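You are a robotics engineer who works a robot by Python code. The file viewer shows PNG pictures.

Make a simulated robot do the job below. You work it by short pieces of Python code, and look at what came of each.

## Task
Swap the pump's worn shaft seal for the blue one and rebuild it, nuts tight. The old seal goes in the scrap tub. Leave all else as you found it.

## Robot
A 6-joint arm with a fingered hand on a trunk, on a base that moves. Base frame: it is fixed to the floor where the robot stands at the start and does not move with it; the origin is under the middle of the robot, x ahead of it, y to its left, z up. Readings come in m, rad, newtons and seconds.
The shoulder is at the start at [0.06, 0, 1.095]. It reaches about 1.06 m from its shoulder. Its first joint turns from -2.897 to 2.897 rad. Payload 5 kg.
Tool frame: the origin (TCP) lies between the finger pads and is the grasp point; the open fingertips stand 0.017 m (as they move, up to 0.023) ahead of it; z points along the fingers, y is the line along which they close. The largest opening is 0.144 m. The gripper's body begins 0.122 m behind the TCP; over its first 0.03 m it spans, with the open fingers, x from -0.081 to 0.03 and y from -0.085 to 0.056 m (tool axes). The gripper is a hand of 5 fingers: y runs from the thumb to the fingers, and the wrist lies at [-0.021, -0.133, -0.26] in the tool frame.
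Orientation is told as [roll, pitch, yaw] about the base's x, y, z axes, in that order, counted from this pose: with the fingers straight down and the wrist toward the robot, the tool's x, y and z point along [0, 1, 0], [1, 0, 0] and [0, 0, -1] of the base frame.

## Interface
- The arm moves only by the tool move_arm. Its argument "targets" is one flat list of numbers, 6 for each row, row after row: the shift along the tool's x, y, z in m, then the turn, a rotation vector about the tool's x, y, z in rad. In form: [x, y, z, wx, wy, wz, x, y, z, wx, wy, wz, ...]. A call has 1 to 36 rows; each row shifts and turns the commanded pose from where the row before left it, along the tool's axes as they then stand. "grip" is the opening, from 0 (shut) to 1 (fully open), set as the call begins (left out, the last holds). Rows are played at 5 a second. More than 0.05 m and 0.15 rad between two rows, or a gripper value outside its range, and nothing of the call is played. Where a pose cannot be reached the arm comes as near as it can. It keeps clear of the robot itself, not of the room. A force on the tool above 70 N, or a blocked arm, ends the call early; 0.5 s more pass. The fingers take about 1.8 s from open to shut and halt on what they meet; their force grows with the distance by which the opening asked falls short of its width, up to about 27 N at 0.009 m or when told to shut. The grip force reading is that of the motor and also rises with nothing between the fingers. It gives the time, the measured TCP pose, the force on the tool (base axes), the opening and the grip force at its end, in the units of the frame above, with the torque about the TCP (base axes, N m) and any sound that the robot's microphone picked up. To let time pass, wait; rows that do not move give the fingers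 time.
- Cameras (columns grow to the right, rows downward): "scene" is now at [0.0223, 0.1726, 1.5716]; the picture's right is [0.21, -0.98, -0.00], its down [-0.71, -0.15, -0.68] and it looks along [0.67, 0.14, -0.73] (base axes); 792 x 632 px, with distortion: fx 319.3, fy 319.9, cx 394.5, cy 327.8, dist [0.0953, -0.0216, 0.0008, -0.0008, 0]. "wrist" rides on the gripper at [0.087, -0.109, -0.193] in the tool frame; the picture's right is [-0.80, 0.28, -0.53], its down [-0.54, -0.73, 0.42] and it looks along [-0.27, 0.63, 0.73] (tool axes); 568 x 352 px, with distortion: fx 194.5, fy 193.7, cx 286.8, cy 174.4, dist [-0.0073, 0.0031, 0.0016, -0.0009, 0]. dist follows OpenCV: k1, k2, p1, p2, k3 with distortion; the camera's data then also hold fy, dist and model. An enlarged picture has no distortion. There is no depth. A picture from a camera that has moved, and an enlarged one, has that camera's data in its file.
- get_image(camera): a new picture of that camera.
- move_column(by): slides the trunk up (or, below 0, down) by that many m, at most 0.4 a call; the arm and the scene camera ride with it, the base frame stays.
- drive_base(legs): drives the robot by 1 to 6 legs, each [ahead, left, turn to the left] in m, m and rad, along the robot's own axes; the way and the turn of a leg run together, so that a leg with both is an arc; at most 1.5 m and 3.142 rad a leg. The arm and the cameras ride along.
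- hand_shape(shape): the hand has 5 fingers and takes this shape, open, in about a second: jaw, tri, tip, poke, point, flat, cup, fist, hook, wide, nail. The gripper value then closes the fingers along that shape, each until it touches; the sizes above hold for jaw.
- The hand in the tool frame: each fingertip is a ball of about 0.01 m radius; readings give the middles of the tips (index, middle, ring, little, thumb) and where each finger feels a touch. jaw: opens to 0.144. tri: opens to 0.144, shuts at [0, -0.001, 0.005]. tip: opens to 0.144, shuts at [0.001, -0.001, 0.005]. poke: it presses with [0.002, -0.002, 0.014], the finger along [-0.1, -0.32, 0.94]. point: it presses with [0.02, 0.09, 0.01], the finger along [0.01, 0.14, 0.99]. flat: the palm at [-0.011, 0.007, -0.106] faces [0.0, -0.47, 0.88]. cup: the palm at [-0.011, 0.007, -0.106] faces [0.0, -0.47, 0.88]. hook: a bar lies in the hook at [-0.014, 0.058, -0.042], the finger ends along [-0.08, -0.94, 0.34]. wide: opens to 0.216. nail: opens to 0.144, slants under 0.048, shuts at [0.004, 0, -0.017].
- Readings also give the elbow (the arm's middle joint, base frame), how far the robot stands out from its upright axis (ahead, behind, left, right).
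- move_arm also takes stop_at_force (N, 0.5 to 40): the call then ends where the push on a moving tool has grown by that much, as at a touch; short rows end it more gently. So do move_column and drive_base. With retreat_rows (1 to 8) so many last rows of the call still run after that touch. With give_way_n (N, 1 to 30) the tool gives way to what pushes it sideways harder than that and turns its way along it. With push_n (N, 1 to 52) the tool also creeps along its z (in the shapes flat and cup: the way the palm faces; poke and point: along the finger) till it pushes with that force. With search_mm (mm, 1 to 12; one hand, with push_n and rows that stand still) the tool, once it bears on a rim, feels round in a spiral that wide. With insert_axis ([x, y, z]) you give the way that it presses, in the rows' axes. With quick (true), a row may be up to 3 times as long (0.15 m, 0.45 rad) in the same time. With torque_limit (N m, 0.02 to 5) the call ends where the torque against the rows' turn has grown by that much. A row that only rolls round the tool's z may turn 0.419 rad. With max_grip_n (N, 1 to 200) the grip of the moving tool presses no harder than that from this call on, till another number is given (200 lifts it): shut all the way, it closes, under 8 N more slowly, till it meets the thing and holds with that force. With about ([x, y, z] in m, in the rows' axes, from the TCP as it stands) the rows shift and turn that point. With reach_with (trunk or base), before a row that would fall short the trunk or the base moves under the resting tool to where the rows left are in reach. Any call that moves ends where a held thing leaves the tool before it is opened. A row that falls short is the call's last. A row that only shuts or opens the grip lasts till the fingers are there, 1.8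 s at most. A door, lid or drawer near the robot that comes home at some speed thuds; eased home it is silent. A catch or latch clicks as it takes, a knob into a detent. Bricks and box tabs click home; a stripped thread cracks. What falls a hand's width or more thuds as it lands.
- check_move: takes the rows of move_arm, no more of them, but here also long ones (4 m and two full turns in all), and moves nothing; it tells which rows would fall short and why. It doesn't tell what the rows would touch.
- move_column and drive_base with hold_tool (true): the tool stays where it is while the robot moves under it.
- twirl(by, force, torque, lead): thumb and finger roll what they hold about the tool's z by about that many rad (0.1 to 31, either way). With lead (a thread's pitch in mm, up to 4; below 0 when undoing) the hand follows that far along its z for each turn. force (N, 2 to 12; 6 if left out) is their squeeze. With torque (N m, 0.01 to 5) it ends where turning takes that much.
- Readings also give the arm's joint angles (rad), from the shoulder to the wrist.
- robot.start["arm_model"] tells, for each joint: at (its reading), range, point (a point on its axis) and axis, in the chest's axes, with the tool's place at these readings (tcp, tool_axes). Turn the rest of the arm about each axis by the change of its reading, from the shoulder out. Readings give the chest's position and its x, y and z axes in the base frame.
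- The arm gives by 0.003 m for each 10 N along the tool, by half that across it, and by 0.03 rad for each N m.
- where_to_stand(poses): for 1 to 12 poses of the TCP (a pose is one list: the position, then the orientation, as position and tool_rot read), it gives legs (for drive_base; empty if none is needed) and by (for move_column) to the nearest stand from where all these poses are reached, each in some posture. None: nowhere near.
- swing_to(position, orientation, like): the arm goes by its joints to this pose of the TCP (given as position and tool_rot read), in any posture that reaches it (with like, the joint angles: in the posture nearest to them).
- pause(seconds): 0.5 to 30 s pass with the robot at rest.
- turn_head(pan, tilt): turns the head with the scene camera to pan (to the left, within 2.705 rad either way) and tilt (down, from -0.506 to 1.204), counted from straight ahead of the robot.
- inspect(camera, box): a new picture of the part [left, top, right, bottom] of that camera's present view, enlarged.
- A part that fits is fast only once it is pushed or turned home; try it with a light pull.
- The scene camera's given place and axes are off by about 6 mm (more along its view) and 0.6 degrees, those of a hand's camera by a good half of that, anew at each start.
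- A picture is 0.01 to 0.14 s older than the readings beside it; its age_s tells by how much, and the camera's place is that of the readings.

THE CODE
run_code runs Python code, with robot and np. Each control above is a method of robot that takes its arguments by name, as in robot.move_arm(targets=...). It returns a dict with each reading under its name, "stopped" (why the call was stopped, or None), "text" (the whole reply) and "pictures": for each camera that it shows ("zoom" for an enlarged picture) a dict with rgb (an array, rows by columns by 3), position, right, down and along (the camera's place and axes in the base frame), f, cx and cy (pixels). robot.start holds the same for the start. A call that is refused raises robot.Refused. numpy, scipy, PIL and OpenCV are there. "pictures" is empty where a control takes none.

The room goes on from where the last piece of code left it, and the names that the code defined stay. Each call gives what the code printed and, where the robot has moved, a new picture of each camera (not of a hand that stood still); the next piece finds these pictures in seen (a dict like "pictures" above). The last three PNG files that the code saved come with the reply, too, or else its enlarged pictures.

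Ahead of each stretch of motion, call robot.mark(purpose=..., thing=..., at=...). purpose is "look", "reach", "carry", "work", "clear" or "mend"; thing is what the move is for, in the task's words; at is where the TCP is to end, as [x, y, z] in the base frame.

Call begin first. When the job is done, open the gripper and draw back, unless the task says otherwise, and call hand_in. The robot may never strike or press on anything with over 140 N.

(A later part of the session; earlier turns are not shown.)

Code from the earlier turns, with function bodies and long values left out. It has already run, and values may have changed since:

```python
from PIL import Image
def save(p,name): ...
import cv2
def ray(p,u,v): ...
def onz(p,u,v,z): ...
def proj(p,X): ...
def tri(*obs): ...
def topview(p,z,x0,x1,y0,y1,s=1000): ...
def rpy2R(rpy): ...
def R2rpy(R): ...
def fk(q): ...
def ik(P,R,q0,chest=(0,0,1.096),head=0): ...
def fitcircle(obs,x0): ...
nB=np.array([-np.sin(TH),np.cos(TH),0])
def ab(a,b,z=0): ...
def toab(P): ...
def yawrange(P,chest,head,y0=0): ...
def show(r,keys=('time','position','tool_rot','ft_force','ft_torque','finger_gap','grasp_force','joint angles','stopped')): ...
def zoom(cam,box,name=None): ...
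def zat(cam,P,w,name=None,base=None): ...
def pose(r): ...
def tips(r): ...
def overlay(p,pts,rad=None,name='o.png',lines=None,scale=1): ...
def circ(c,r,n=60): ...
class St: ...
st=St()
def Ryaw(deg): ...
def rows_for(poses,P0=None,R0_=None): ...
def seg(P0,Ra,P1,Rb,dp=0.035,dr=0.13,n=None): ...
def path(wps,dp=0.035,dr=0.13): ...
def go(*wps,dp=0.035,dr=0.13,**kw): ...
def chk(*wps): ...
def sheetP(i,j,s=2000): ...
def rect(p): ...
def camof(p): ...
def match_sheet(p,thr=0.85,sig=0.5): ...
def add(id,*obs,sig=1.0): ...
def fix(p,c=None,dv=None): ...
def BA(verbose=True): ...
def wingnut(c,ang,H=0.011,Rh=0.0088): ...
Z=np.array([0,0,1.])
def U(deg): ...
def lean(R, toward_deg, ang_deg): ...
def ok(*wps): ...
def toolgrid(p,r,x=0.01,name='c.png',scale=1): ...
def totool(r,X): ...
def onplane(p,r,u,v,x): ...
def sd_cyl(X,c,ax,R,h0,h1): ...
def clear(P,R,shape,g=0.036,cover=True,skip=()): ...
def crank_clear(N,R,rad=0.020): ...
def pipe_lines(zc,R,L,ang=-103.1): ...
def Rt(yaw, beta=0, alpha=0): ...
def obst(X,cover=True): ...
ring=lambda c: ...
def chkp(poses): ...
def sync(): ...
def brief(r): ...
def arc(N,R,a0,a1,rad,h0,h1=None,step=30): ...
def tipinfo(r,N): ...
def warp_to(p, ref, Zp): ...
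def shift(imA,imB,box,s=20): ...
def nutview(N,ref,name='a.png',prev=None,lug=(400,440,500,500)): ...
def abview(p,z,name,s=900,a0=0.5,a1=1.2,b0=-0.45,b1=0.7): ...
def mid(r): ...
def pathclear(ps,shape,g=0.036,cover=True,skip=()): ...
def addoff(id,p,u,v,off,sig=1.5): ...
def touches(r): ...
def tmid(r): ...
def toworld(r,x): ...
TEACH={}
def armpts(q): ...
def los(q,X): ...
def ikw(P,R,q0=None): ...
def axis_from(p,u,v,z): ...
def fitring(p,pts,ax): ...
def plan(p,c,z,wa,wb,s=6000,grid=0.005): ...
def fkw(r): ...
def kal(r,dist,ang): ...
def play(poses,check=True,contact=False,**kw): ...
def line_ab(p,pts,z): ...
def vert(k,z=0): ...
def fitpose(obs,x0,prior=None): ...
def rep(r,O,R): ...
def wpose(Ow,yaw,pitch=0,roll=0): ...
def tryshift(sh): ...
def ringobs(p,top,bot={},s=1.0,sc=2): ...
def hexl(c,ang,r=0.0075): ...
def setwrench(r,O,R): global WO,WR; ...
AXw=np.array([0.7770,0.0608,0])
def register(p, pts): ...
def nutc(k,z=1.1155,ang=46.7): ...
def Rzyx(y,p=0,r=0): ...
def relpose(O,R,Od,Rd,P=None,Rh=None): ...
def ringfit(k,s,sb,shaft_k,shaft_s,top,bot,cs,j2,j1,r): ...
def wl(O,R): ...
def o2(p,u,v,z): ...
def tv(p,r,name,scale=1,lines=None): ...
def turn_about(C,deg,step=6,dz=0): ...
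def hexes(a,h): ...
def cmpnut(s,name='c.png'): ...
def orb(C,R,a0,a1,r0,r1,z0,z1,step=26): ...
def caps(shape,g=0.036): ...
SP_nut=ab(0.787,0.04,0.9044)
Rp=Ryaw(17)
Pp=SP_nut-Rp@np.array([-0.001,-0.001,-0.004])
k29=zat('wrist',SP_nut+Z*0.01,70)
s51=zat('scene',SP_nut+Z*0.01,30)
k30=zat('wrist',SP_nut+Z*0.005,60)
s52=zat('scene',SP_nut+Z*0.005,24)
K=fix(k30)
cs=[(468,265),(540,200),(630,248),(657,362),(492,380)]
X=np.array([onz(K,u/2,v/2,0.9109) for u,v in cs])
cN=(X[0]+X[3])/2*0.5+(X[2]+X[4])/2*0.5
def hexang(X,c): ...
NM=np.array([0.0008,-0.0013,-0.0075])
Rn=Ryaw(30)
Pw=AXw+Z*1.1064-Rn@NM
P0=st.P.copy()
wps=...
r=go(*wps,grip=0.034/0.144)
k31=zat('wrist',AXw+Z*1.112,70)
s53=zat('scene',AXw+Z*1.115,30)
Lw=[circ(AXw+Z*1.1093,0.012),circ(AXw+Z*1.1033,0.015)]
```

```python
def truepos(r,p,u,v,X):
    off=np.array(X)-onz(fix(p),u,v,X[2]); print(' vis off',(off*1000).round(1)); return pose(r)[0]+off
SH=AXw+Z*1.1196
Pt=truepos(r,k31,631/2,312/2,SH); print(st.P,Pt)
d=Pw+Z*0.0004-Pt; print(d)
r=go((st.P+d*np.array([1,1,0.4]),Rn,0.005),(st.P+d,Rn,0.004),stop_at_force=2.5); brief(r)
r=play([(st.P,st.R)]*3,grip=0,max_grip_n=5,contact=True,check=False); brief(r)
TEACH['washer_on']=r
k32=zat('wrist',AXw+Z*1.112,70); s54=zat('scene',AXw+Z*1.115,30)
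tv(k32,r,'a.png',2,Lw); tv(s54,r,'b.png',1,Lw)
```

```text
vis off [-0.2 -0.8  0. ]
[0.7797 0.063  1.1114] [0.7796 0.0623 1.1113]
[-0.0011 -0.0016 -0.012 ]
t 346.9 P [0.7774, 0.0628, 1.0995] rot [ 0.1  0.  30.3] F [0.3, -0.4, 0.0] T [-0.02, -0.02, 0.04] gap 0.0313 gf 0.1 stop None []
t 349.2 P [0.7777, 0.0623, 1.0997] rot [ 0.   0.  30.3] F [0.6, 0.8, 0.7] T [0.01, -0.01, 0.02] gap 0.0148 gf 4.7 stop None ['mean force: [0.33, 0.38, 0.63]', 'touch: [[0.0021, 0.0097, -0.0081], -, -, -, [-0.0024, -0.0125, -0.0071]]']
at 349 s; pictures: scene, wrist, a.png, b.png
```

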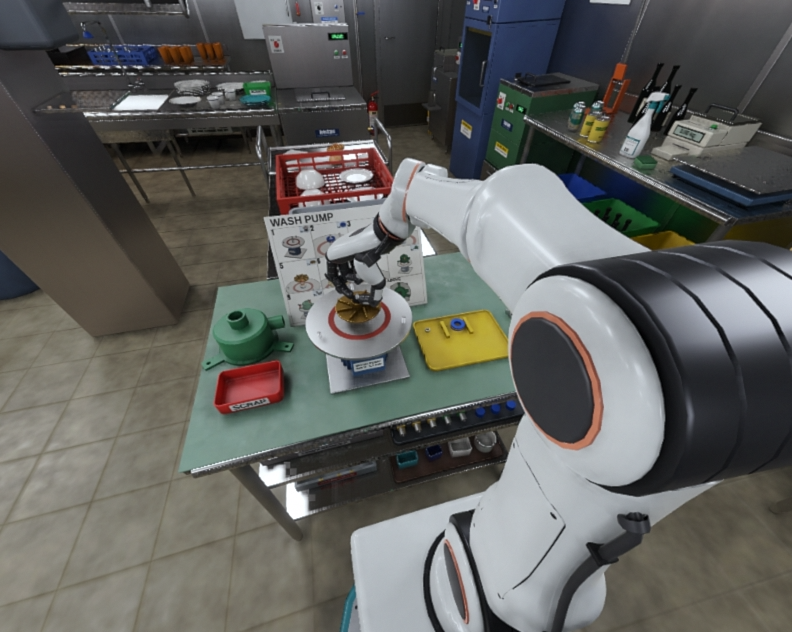

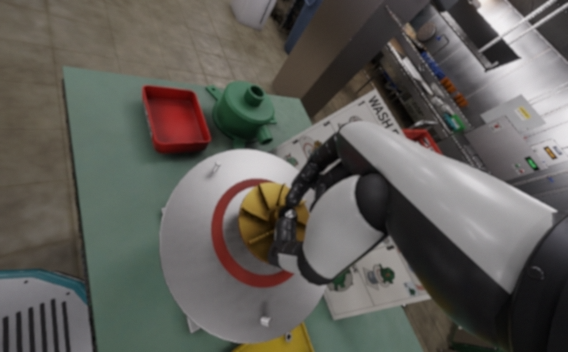

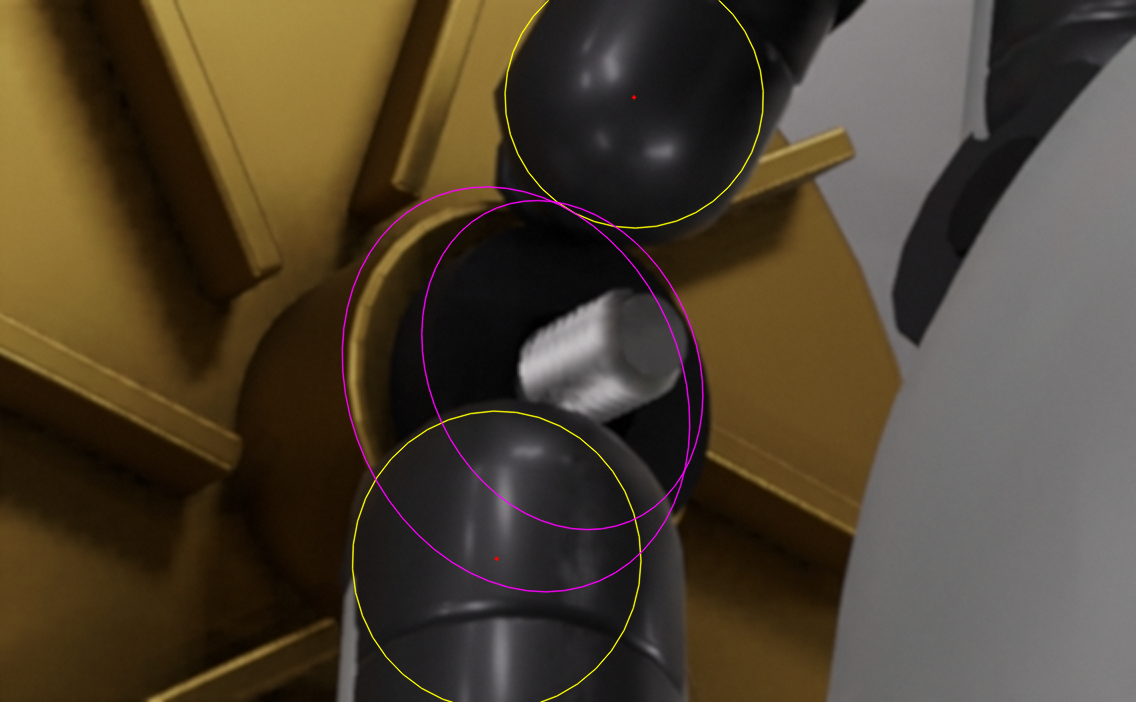

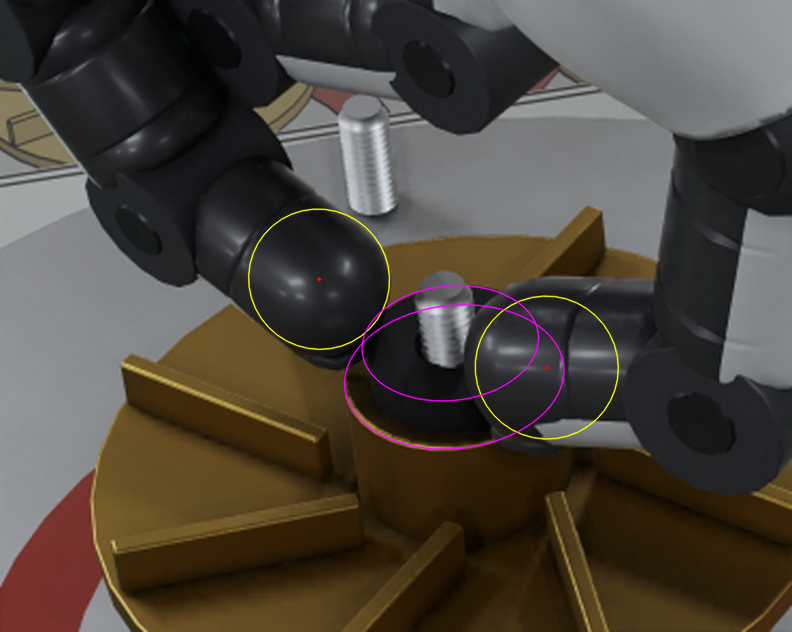

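```python
def to_tray(Pp,Rp,lift,hover=0.008,g=0.024,shape='nail',zhi=1.125,dl=0.005):
    P0=st.P.copy()
    wps=[(P0+Z*lift,st.R,dl),(np.r_[(P0-nB*0.025)[:2],max(zhi,P0[2]+lift+0.006)],st.R,0.014),(np.r_[(Pp+nB*0.03)[:2],zhi],Rp,0.03),(np.r_[(Pp+nB*0.005)[:2],zhi-0.055],Rp,0.03),(Pp+Z*0.05,Rp,0.035),(Pp+Z*hover,Rp,0.016)]
    print(pathclear(path(wps)[4:],shape,g,cover=False,skip=('table',)))
    return wps
SP_w=ab(0.728,0.032,0.9044); Rp=Ryaw(17)
Pp=SP_w-Rp@np.array([0.0,-0.0013,-0.0042]); print(Pp)
robot.mark(purpose='carry',thing='black washer',at=[float(x) for x in Pp])
r=go(*to_tray(Pp,Rp,0.022)); brief(r)
if not r['stopped']:
    r=go((np.r_[st.P[:2],0.8985],Rp,0.003),stop_at_force=2,contact=True); brief(r)
    TEACH['washer_tray']=r
k33=zat('wrist',SP_w+Z*0.005,70); s55=zat('scene',SP_w+Z*0.005,30)
tv(k33,r,'a.png',2); tv(s55,r,'b.png',1)
```

```text
[ 0.7176 -0.1335  0.9002]
(0.03, 'plate')
t 354.7 P [0.7168, -0.1332, 0.9076] rot [ 0.2  0.  17.1] F [0.1, 0.3, 0.0] T [0.04, 0.03, 0.03] gap 0.0132 gf 3.0 stop None ['touch: [[-0.0009, 0.0083, -0.0069], -, -, -, [-0.0012, -0.0132, -0.0065]]']
t 356.3 P [0.7168, -0.1332, 0.9005] rot [ 0.2  0.  17.1] F [-0.3, 0.3, -0.2] T [0.02, -0.05, -0.02] gap 0.0139 gf 2.7 stop stopped in row 4: the force on the tool changed by as much as was asked; the commanded pose now lies on the row's line, as far along as the tool got ['touch: [[-0.0017, 0.0092, -0.0078], -, -, -, [-0.0035, -0.0128, -0.0079]]', "stopped in row 4: the force on the tool changed by as much as was asked; the commanded pose now lies on the row's line, as far along as the tool got"]
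at 356 s; pictures: scene, wrist, a.png, b.png
```

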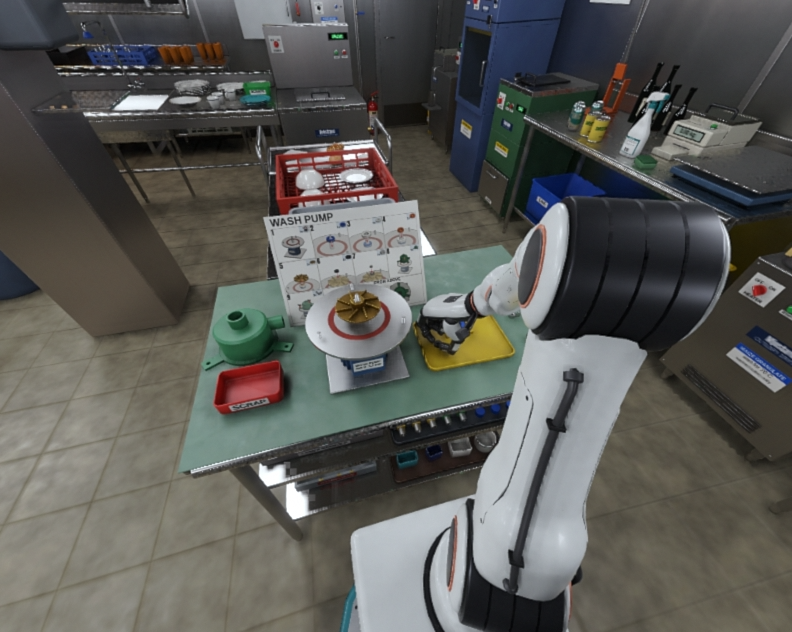

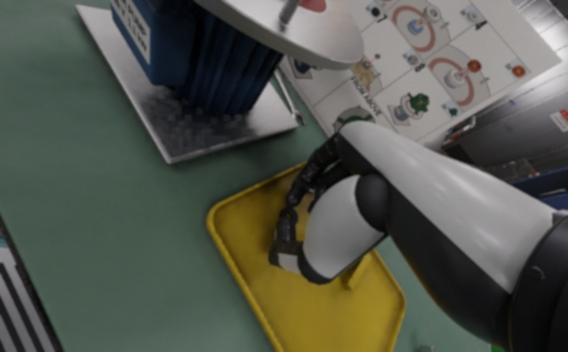

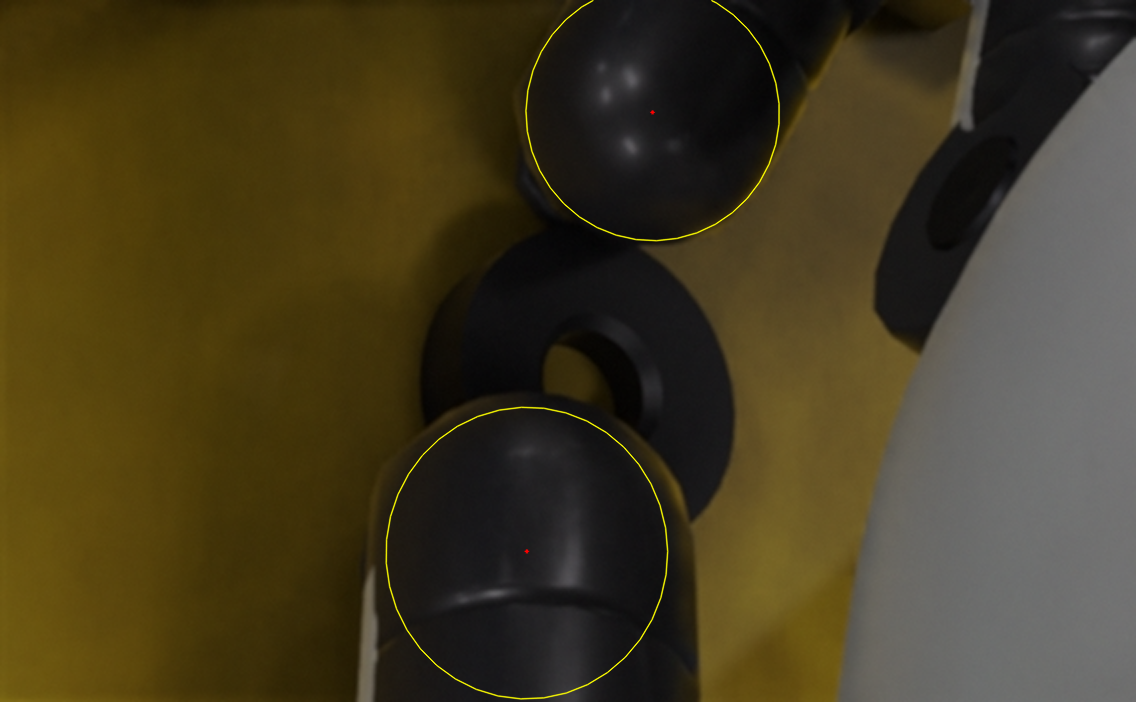

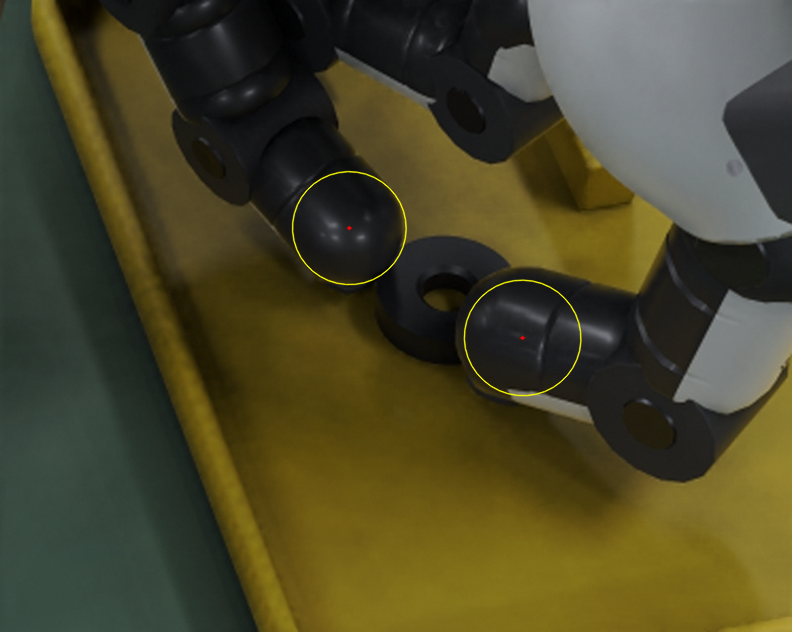

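```python
robot.mark(purpose='clear',thing='black washer',at=[float(x) for x in st.P+Z*0.04])
r=play([(st.P,st.R)]*2,grip=0.033/0.144,contact=True,check=False); brief(r)
k34=zat('wrist',SP_w+Z*0.005,70); tv(k34,r,'a.png',2); r34=r
r=go((st.P+Z*0.045,st.R,0.015)); brief(r)
s56=zat('scene',AXw+Z*1.095,56,'b.png')
im=plan(fix(s56),AXw,1.0932,0.12,0.12,s=6000); 
for a in range(0,360,15):
    d=toab(U(a)); cv2.putText(im,str(a),(int(360-d[1]*335)-12,int(360-d[0]*335)+4),0,0.4,(255,0,0),1)
cv2.circle(im,(360,360),144,(0,0,255),1)
Image.fromarray(im).save('c.png')
```

```text
t 358.1 P [0.7169, -0.1333, 0.9006] rot [ 0.2  0.  17.1] F [0.1, -0.4, -0.2] T [0.02, 0.0, 0.01] gap 0.033 gf 0.1 stop None ['mean force: [-0.01, -0.02, -0.03]']
t 359.4 P [0.7181, -0.1341, 0.9443] rot [ 0.1  0.  17.1] F [-0.4, 0.0, -0.9] T [0.0, 0.01, 0.0] gap 0.033 gf 0.1 stop None []
at 359 s; pictures: scene, wrist, a.png, b.png, c.png
```

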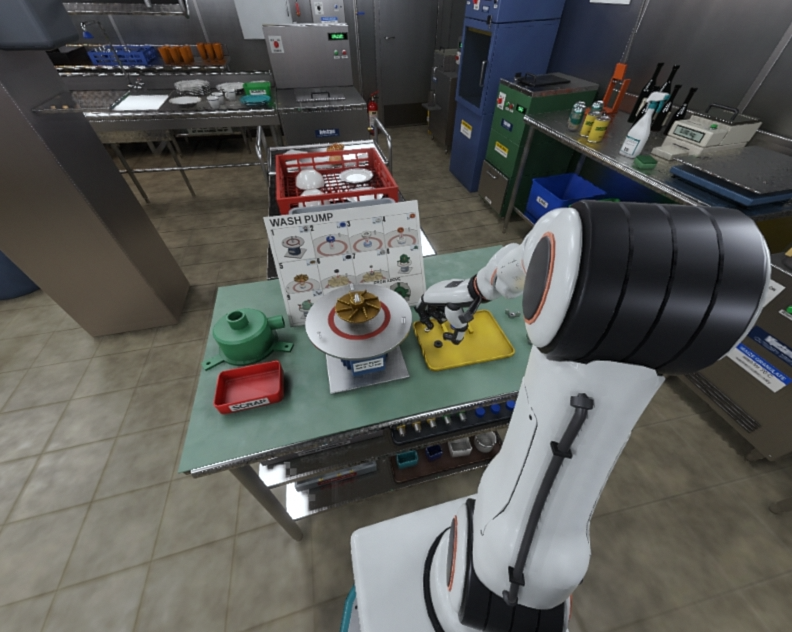

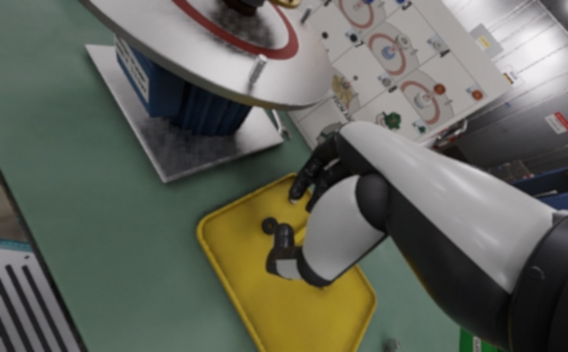

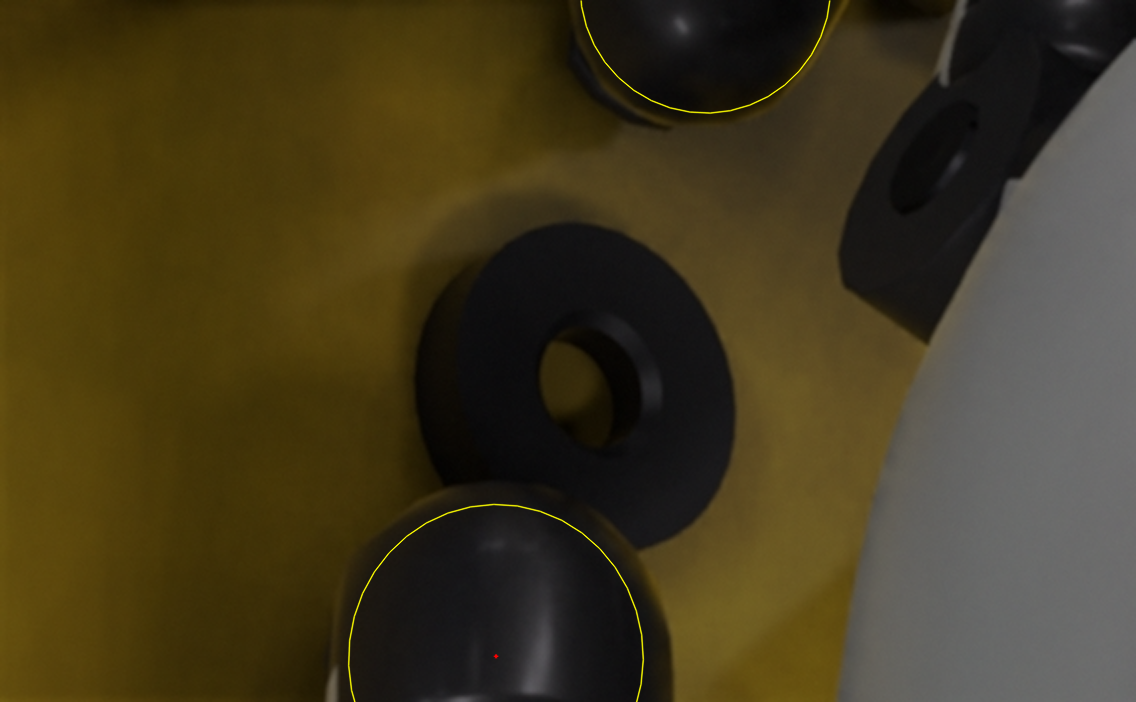

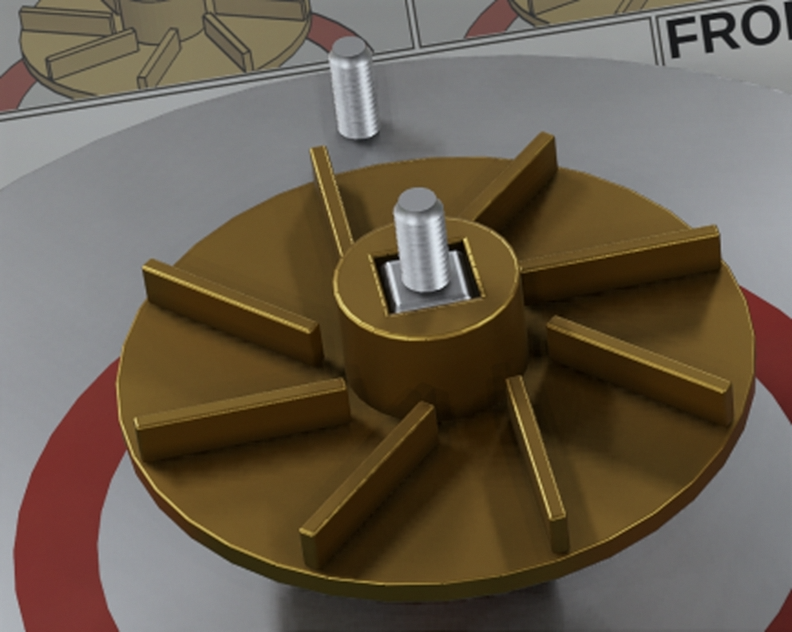

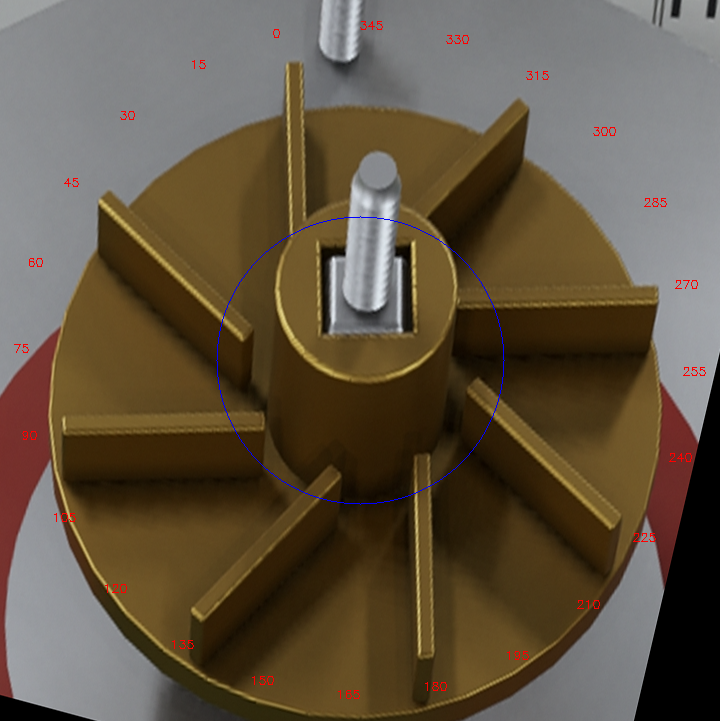

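```python
K=fix(k34); cW=onz(K,597/2,385/2,0.9102); print('washer',cW,toab(cW),totool(r34,cW)); WASH_TRAY=cW
Ri=Ryaw(32); TMi=np.array([0.0010,-0.0012,0.0048])
Pi=AXw+Z*1.0997-Ri@TMi; print(Pi)
robot.mark(purpose='reach',thing='impeller',at=[float(x) for x in Pi])
r=robot.hand_shape(shape='tip'); st.r=r
P0=st.P.copy()
wps=[(np.r_[(P0-nB*0.012)[:2],1.03],st.R,0.04),(np.r_[(P0)[:2],1.10],Ryaw(20),0.035),(np.r_[(P0+nB*0.06)[:2],1.145],Ryaw(24),0.035),(Pi+Z*0.042-nB*0.015,Ri,0.035),(Pi+Z*0.02,Ri,0.012)]
print(pathclear(path(wps),'tip',0.1,cover=False))
r=go(*wps,grip=0.043/0.144,max_grip_n=18); brief(r)
k35=zat('wrist',AXw+Z*1.112,80); s57=zat('scene',AXw+Z*1.11,40)
Lw=[circ(AXw+Z*1.1033,0.015),circ(AXw+Z*1.1196,0.003)]
tv(k35,r,'a.png',2,Lw); tv(s57,r,'b.png',1,Lw)
```

```text
washer [ 0.7144 -0.1361  0.9102] [0.7266 0.0294] [-0.0019 -0.0032 -0.0096]
[0.7785 0.0606 1.1045]
(0.0355, 'plate')
t 364.5 P [0.7788, 0.0617, 1.125] rot [-0.2 -0.1 31.7] F [0.5, 0.1, -0.5] T [-0.01, -0.06, 0.0] gap 0.0419 gf 0.0 stop None []
at 365 s; pictures: scene, wrist, a.png, b.png
```

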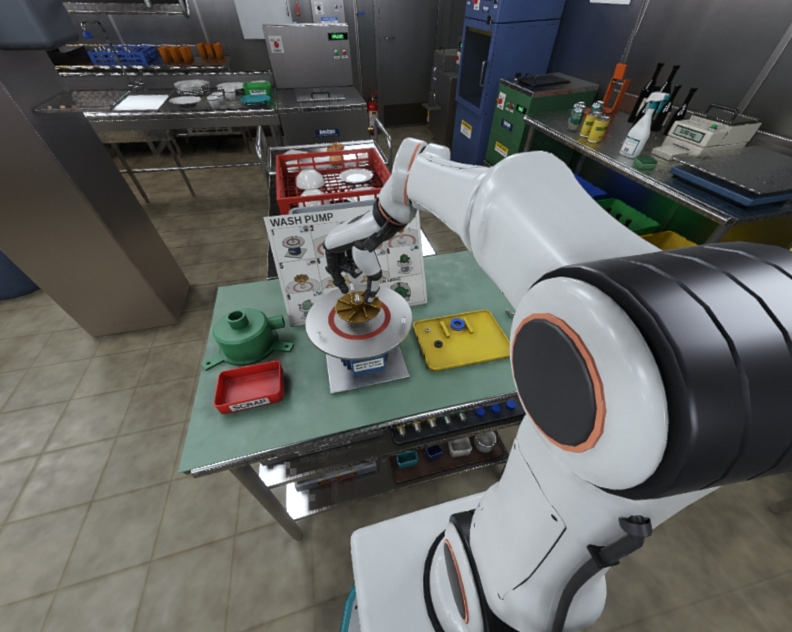

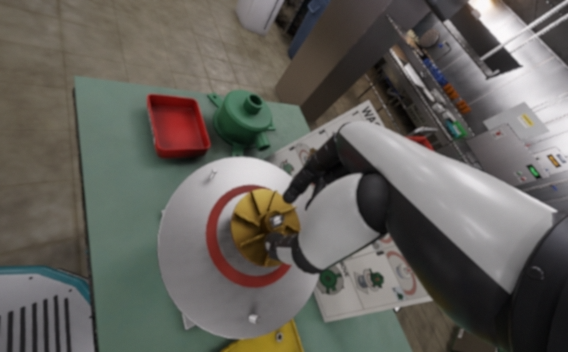

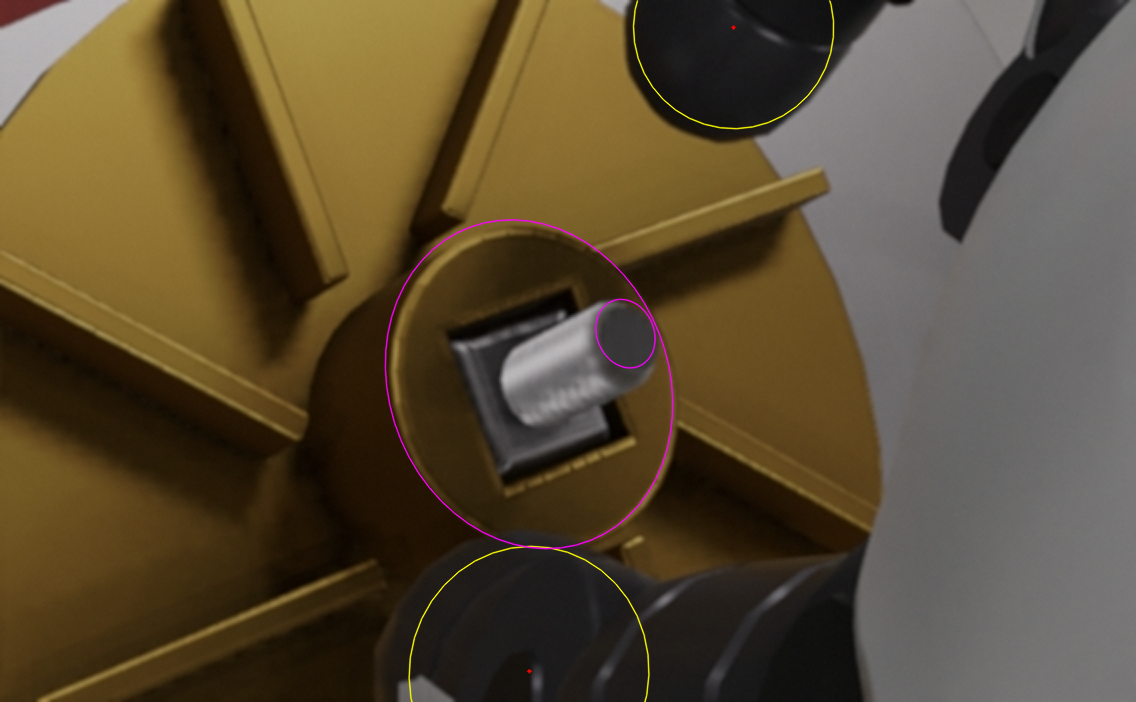

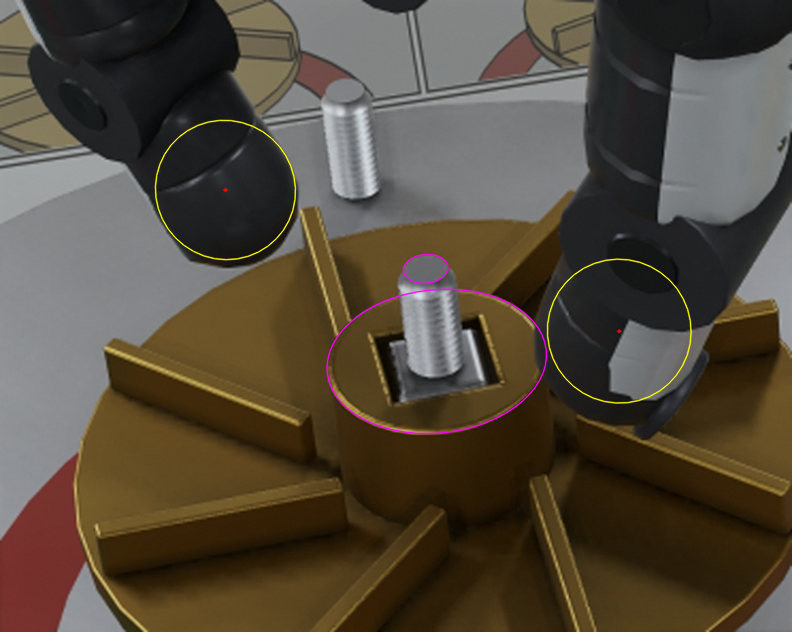

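```python
Pt=truepos(r,k35,626/2,335/2,SH); d=Pi-Pt; print(d)
r=go((st.P+d*np.array([1,1,0.5]),Ri,0.006),(st.P+d,Ri,0.004),stop_at_force=2.5); brief(r)
r=play([(st.P,st.R)]*3,grip=0,max_grip_n=18,contact=True,check=False); brief(r); print(r['fingertips'][0],r['fingertips'][4])
TEACH['imp_on']=r
k36=zat('wrist',AXw+Z*1.105,90); s58=zat('scene',AXw+Z*1.095,56)
tv(k36,r,'a.png',2,Lw); tv(s58,r,'b.png',1,Lw)
```

```text
vis off [0.  0.2 0. ]
[-0.0003 -0.0014 -0.0205]
t 366.1 P [0.7775, 0.0584, 1.1095] rot [-0.1  0.1 32.2] F [-0.3, -0.7, 0.6] T [-0.01, 0.02, 0.0] gap 0.0421 gf 0.1 stop stopped in row 5: the force on the tool changed by as much as was asked; the commanded pose now lies on the row's line, as far along as the tool got ['touch: [-, -, -, -, [-0.0072, -0.0349, 0.0172]]', "stopped in row 5: the force on the tool changed by as much as was asked; the commanded pose now lies on the row's line, as far along as the tool got"]
t 367.6 P [0.7786, 0.0574, 1.1091] rot [-0.2  0.  32. ] F [3.0, 0.3, 1.4] T [0.04, -0.02, -0.01] gap 0.0246 gf 18.0 stop None ['mean force: [1.13, 0.17, 1.42]', 'touch: [[0.0019, 0.0156, 0.0068], -, -, -, [0.0027, -0.0146, 0.0075]]']
[0.0016, 0.022, 0.0056] [0.0011, -0.0215, 0.0041]
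at 368 s; pictures: scene, wrist, a.png, b.png
```

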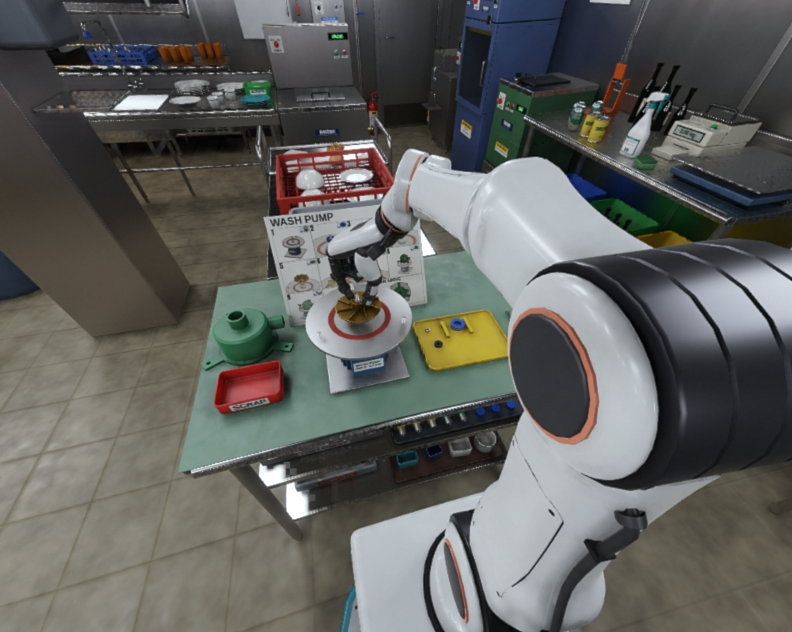

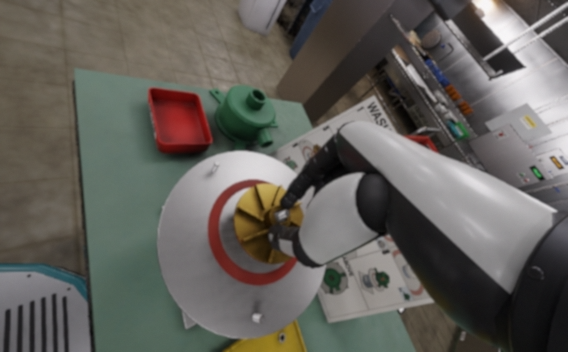

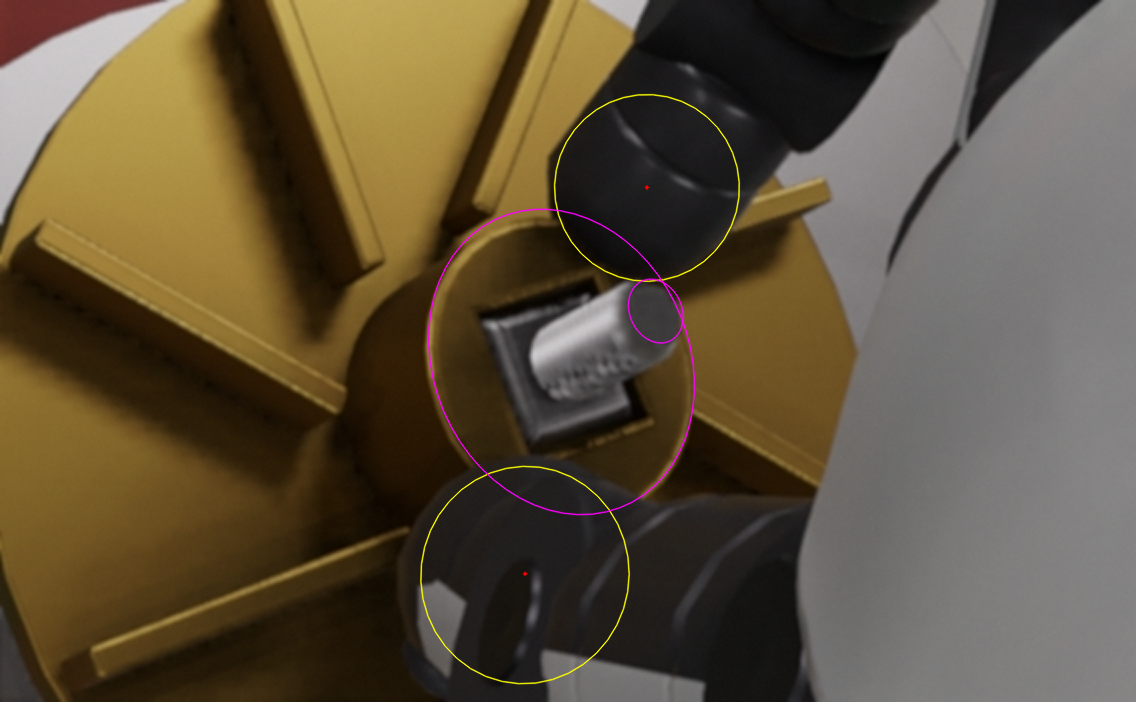

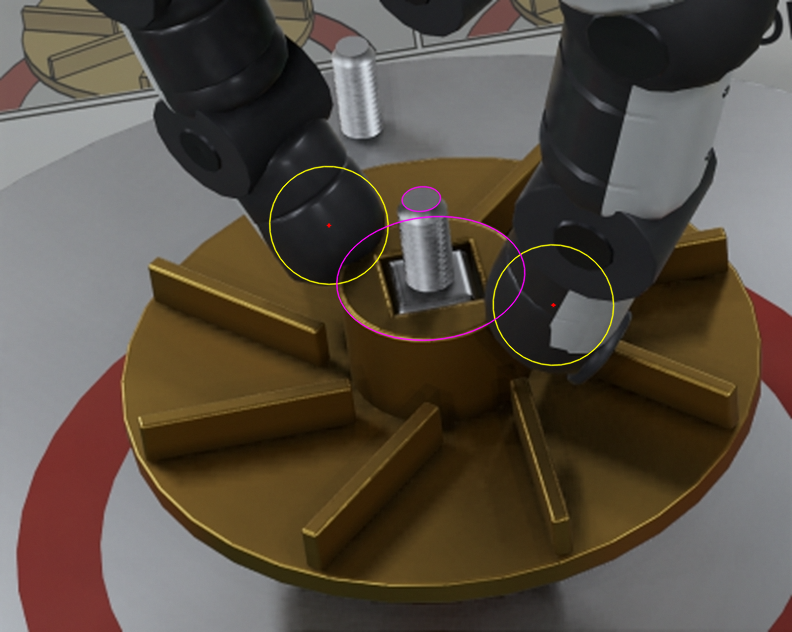

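```python
Pt=truepos(r,k36,655/2,314/2,SH); print(Pt,st.P)
Ri=Ryaw(28.5); Pi=AXw+Z*1.0997-Ri@np.array([0.0005,-0.0008,0.0048]); d=Pi-Pt; print(d)
r=play([(st.P+d*np.array([0.5,0.5,0]),Ryaw(30)),(st.P+d*np.array([1,1,0]),Ri)],grip=0.036/0.144,contact=True,check=False); brief(r)
r=go((st.P+Z*d[2],Ri,0.002),stop_at_force=2.5,contact=True); brief(r)
if not r['stopped']:
    r=play([(st.P,st.R)]*3,grip=0,max_grip_n=15,contact=True,check=False); brief(r); print(r['fingertips'][0],r['fingertips'][4])
TEACH['imp_on']=r
k36=zat('wrist',AXw+Z*1.105,90); s58=zat('scene',AXw+Z*1.095,56)
tv(k36,r,'a.png',2,Lw); tv(s58,r,'b.png',1,Lw)
```

```text
vis off [0.2 0.3 0. ]
[0.7788 0.0577 1.1091] [0.7785 0.0603 1.1094]
[-0.0009  0.003  -0.0046]
t 368.5 P [0.7751, 0.0621, 1.1099] rot [ 0.4  0.3 28.8] F [0.3, -0.3, 0.1] T [-0.01, -0.02, -0.01] gap 0.0327 gf 0.0 stop None []
t 369.8 P [0.7767, 0.0625, 1.1043] rot [ 0.4  0.3 28.8] F [-0.2, 1.0, 0.3] T [0.01, 0.02, 0.04] gap 0.0349 gf 0.1 stop None ['touch: [-, -, -, -, [0.0044, -0.0253, 0.0121]]']
t 371.1 P [0.7767, 0.0628, 1.1043] rot [ 0.4  0.2 28.9] F [-0.5, 0.7, -0.4] T [0.03, -0.01, 0.02] gap 0.026 gf 6.6 stop None ['mean force: [-0.43, -0.31, 0.66]', 'touch: [[-0.0024, 0.0158, 0.0072], -, -, -, [-0.0021, -0.0153, 0.0045]]']
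[0.0006, 0.0221, 0.0053] [-0.0001, -0.0233, 0.004]
at 371 s; pictures: scene, wrist, a.png, b.png
```

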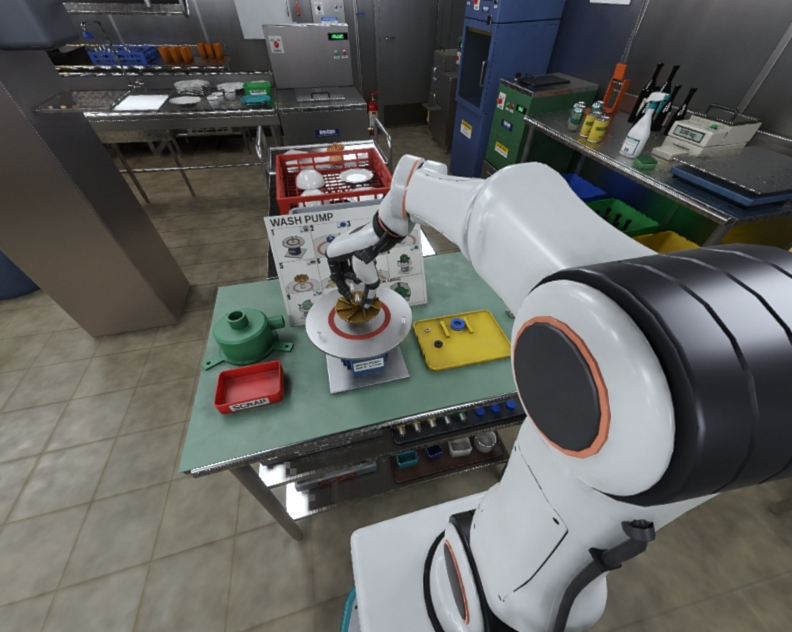

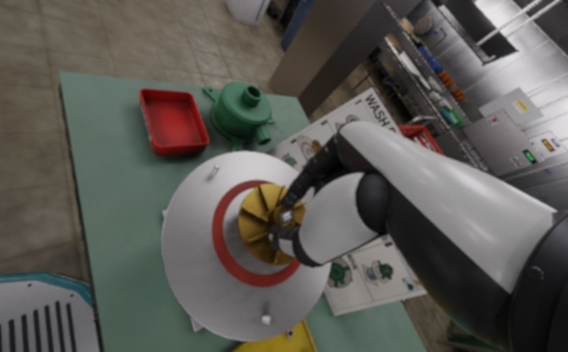

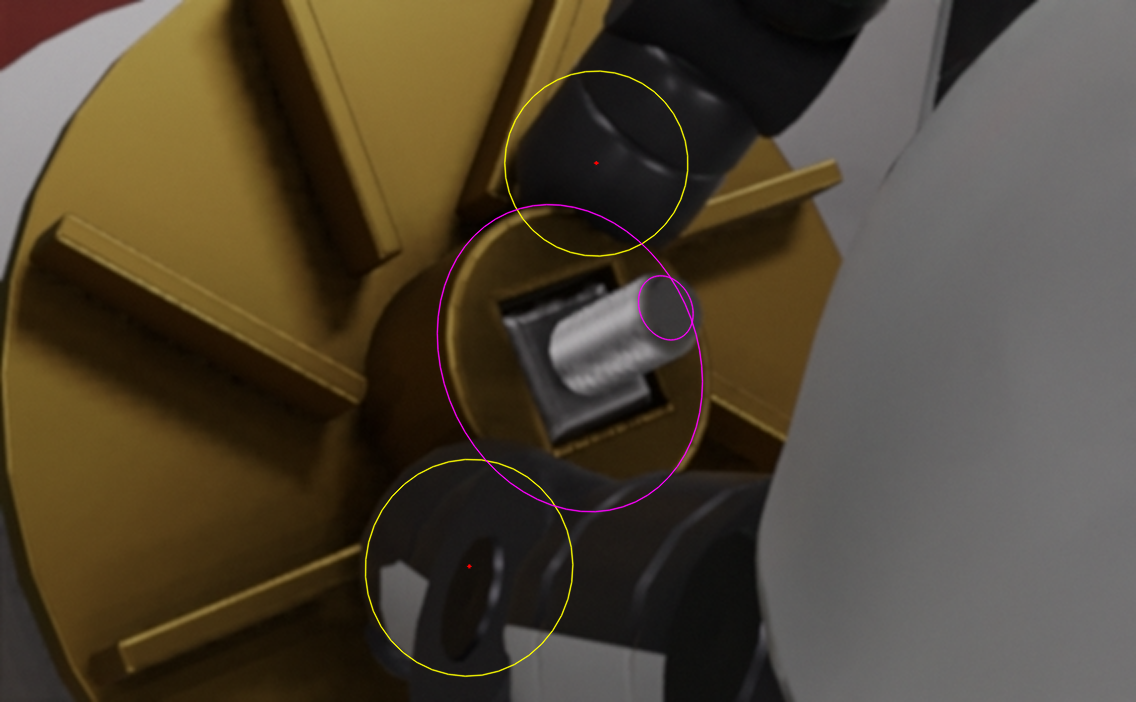

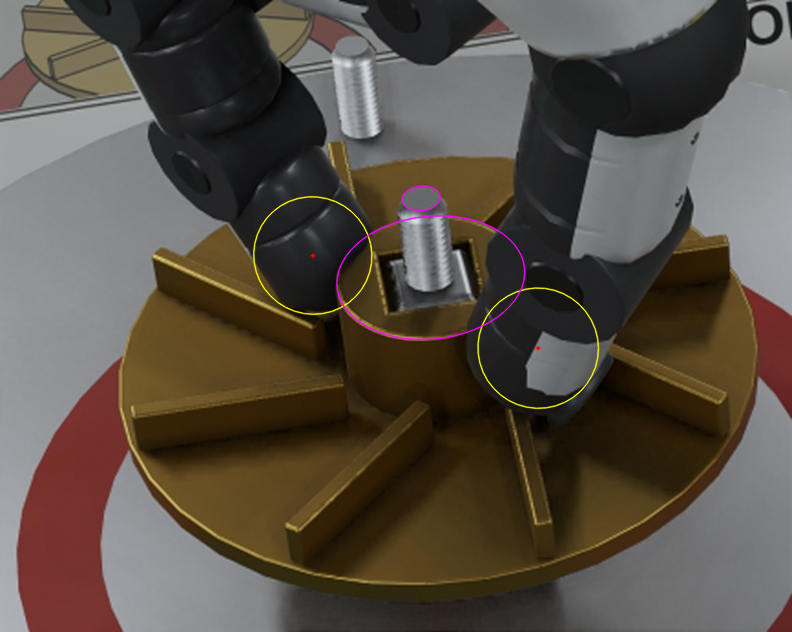

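```python
SP_i=ab(0.897,-0.10,0.8995)
robot.mark(purpose='carry',thing='impeller',at=[float(x) for x in SP_i+Z*0.024])
r=play([(st.P,st.R)]+seg(st.P,st.R,st.P+Z*0.014-Ri[:,0]*0.0008,st.R,n=4),contact=True); brief(r); print(r['fingertips'][0],r['fingertips'][4])
k37=zat('wrist',AXw+Z*1.115,130); s59=zat('scene',AXw+Z*1.095,60)
Lw=[circ(AXw+Z*(1.1033+0.014),0.015),circ(AXw+Z*(1.0852+0.014),0.051)]
tv(k37,r,'a.png',2,Lw); tv(s59,r,'b.png',1,Lw)
```

```text
t 372.6 P [0.7768, 0.0612, 1.1195] rot [ 0.3  0.2 28.8] F [-0.6, -0.5, -0.5] T [0.02, 0.0, -0.01] gap 0.0187 gf 13.8 stop None ['touch: [[-0.0003, 0.004, 0.0034], -, -, -, [0.0001, -0.0038, 0.0015]]']
[0.0017, 0.0113, 0.0026] [0.0004, -0.0127, 0.002]
at 373 s; pictures: scene, wrist, a.png, b.png
```

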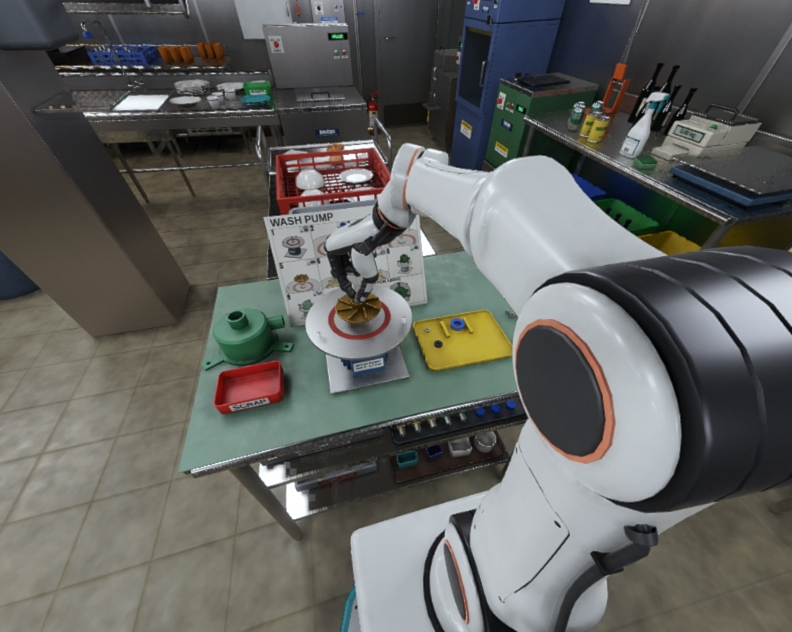

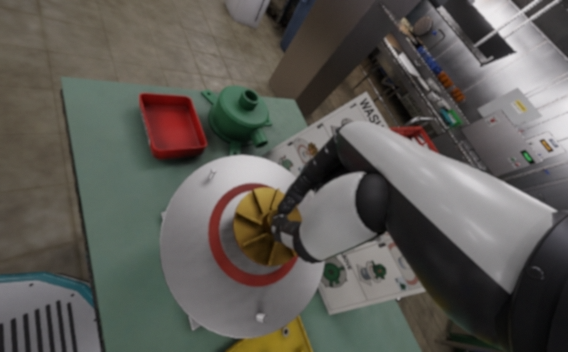

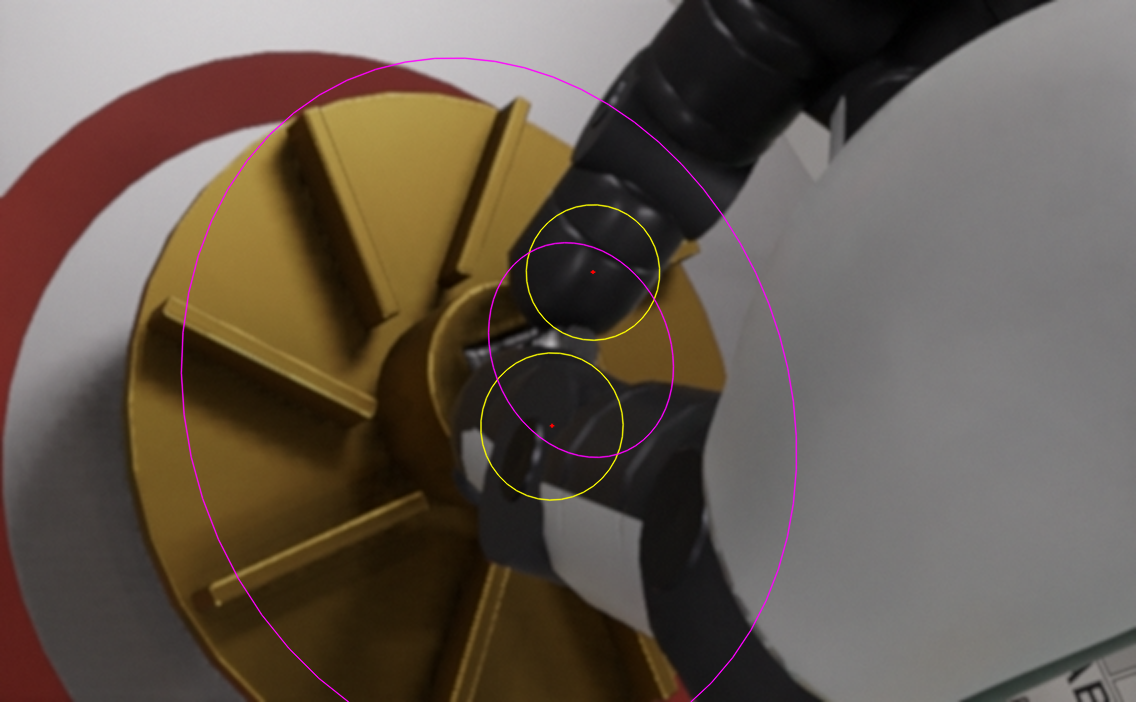

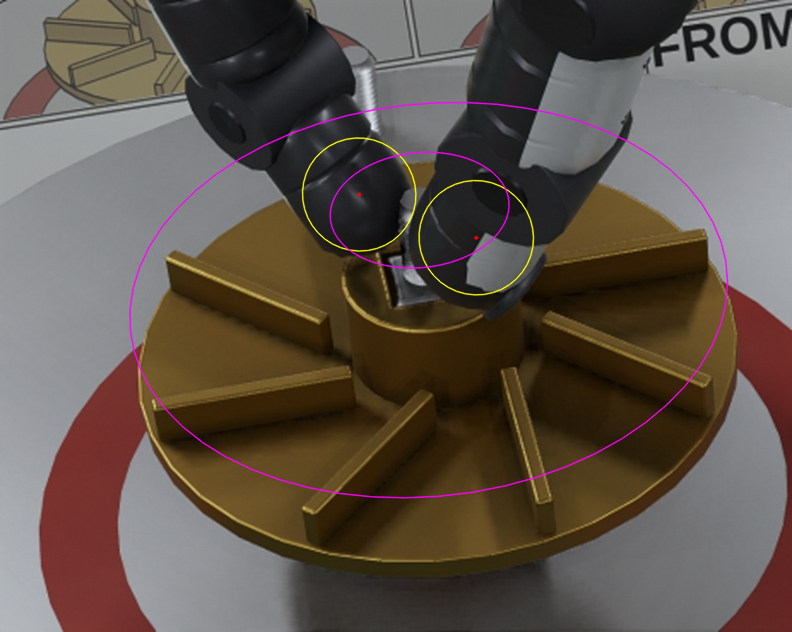

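```python
robot.mark(purpose='mend',thing='impeller',at=[float(x) for x in Pi])
r=play([(st.P,st.R)]*2,grip=0.037/0.144,contact=True,check=False); brief(r)
k38=zat('wrist',AXw+Z*1.112,80); tv(k38,r,'a.png',2,[circ(AXw+Z*1.1033,0.015),circ(AXw+Z*1.1196,0.003)])
print(totool(r,SH),r['fingertips'][0],r['fingertips'][4],st.P)
```

```text
t 374.3 P [0.7768, 0.0614, 1.1197] rot [ 0.4  0.3 28.8] F [0.5, 1.0, -0.6] T [0.04, -0.01, -0.03] gap 0.0381 gf 0.0 stop None ['mean force: [0.01, 0.21, -0.2]']
[-0.0006 -0.0001  0.0001] [0.0003, 0.0276, 0.0039] [-0.0001, -0.0307, 0.0042] [0.778  0.0626 1.1188]
at 374 s; pictures: scene, wrist, a.png
```

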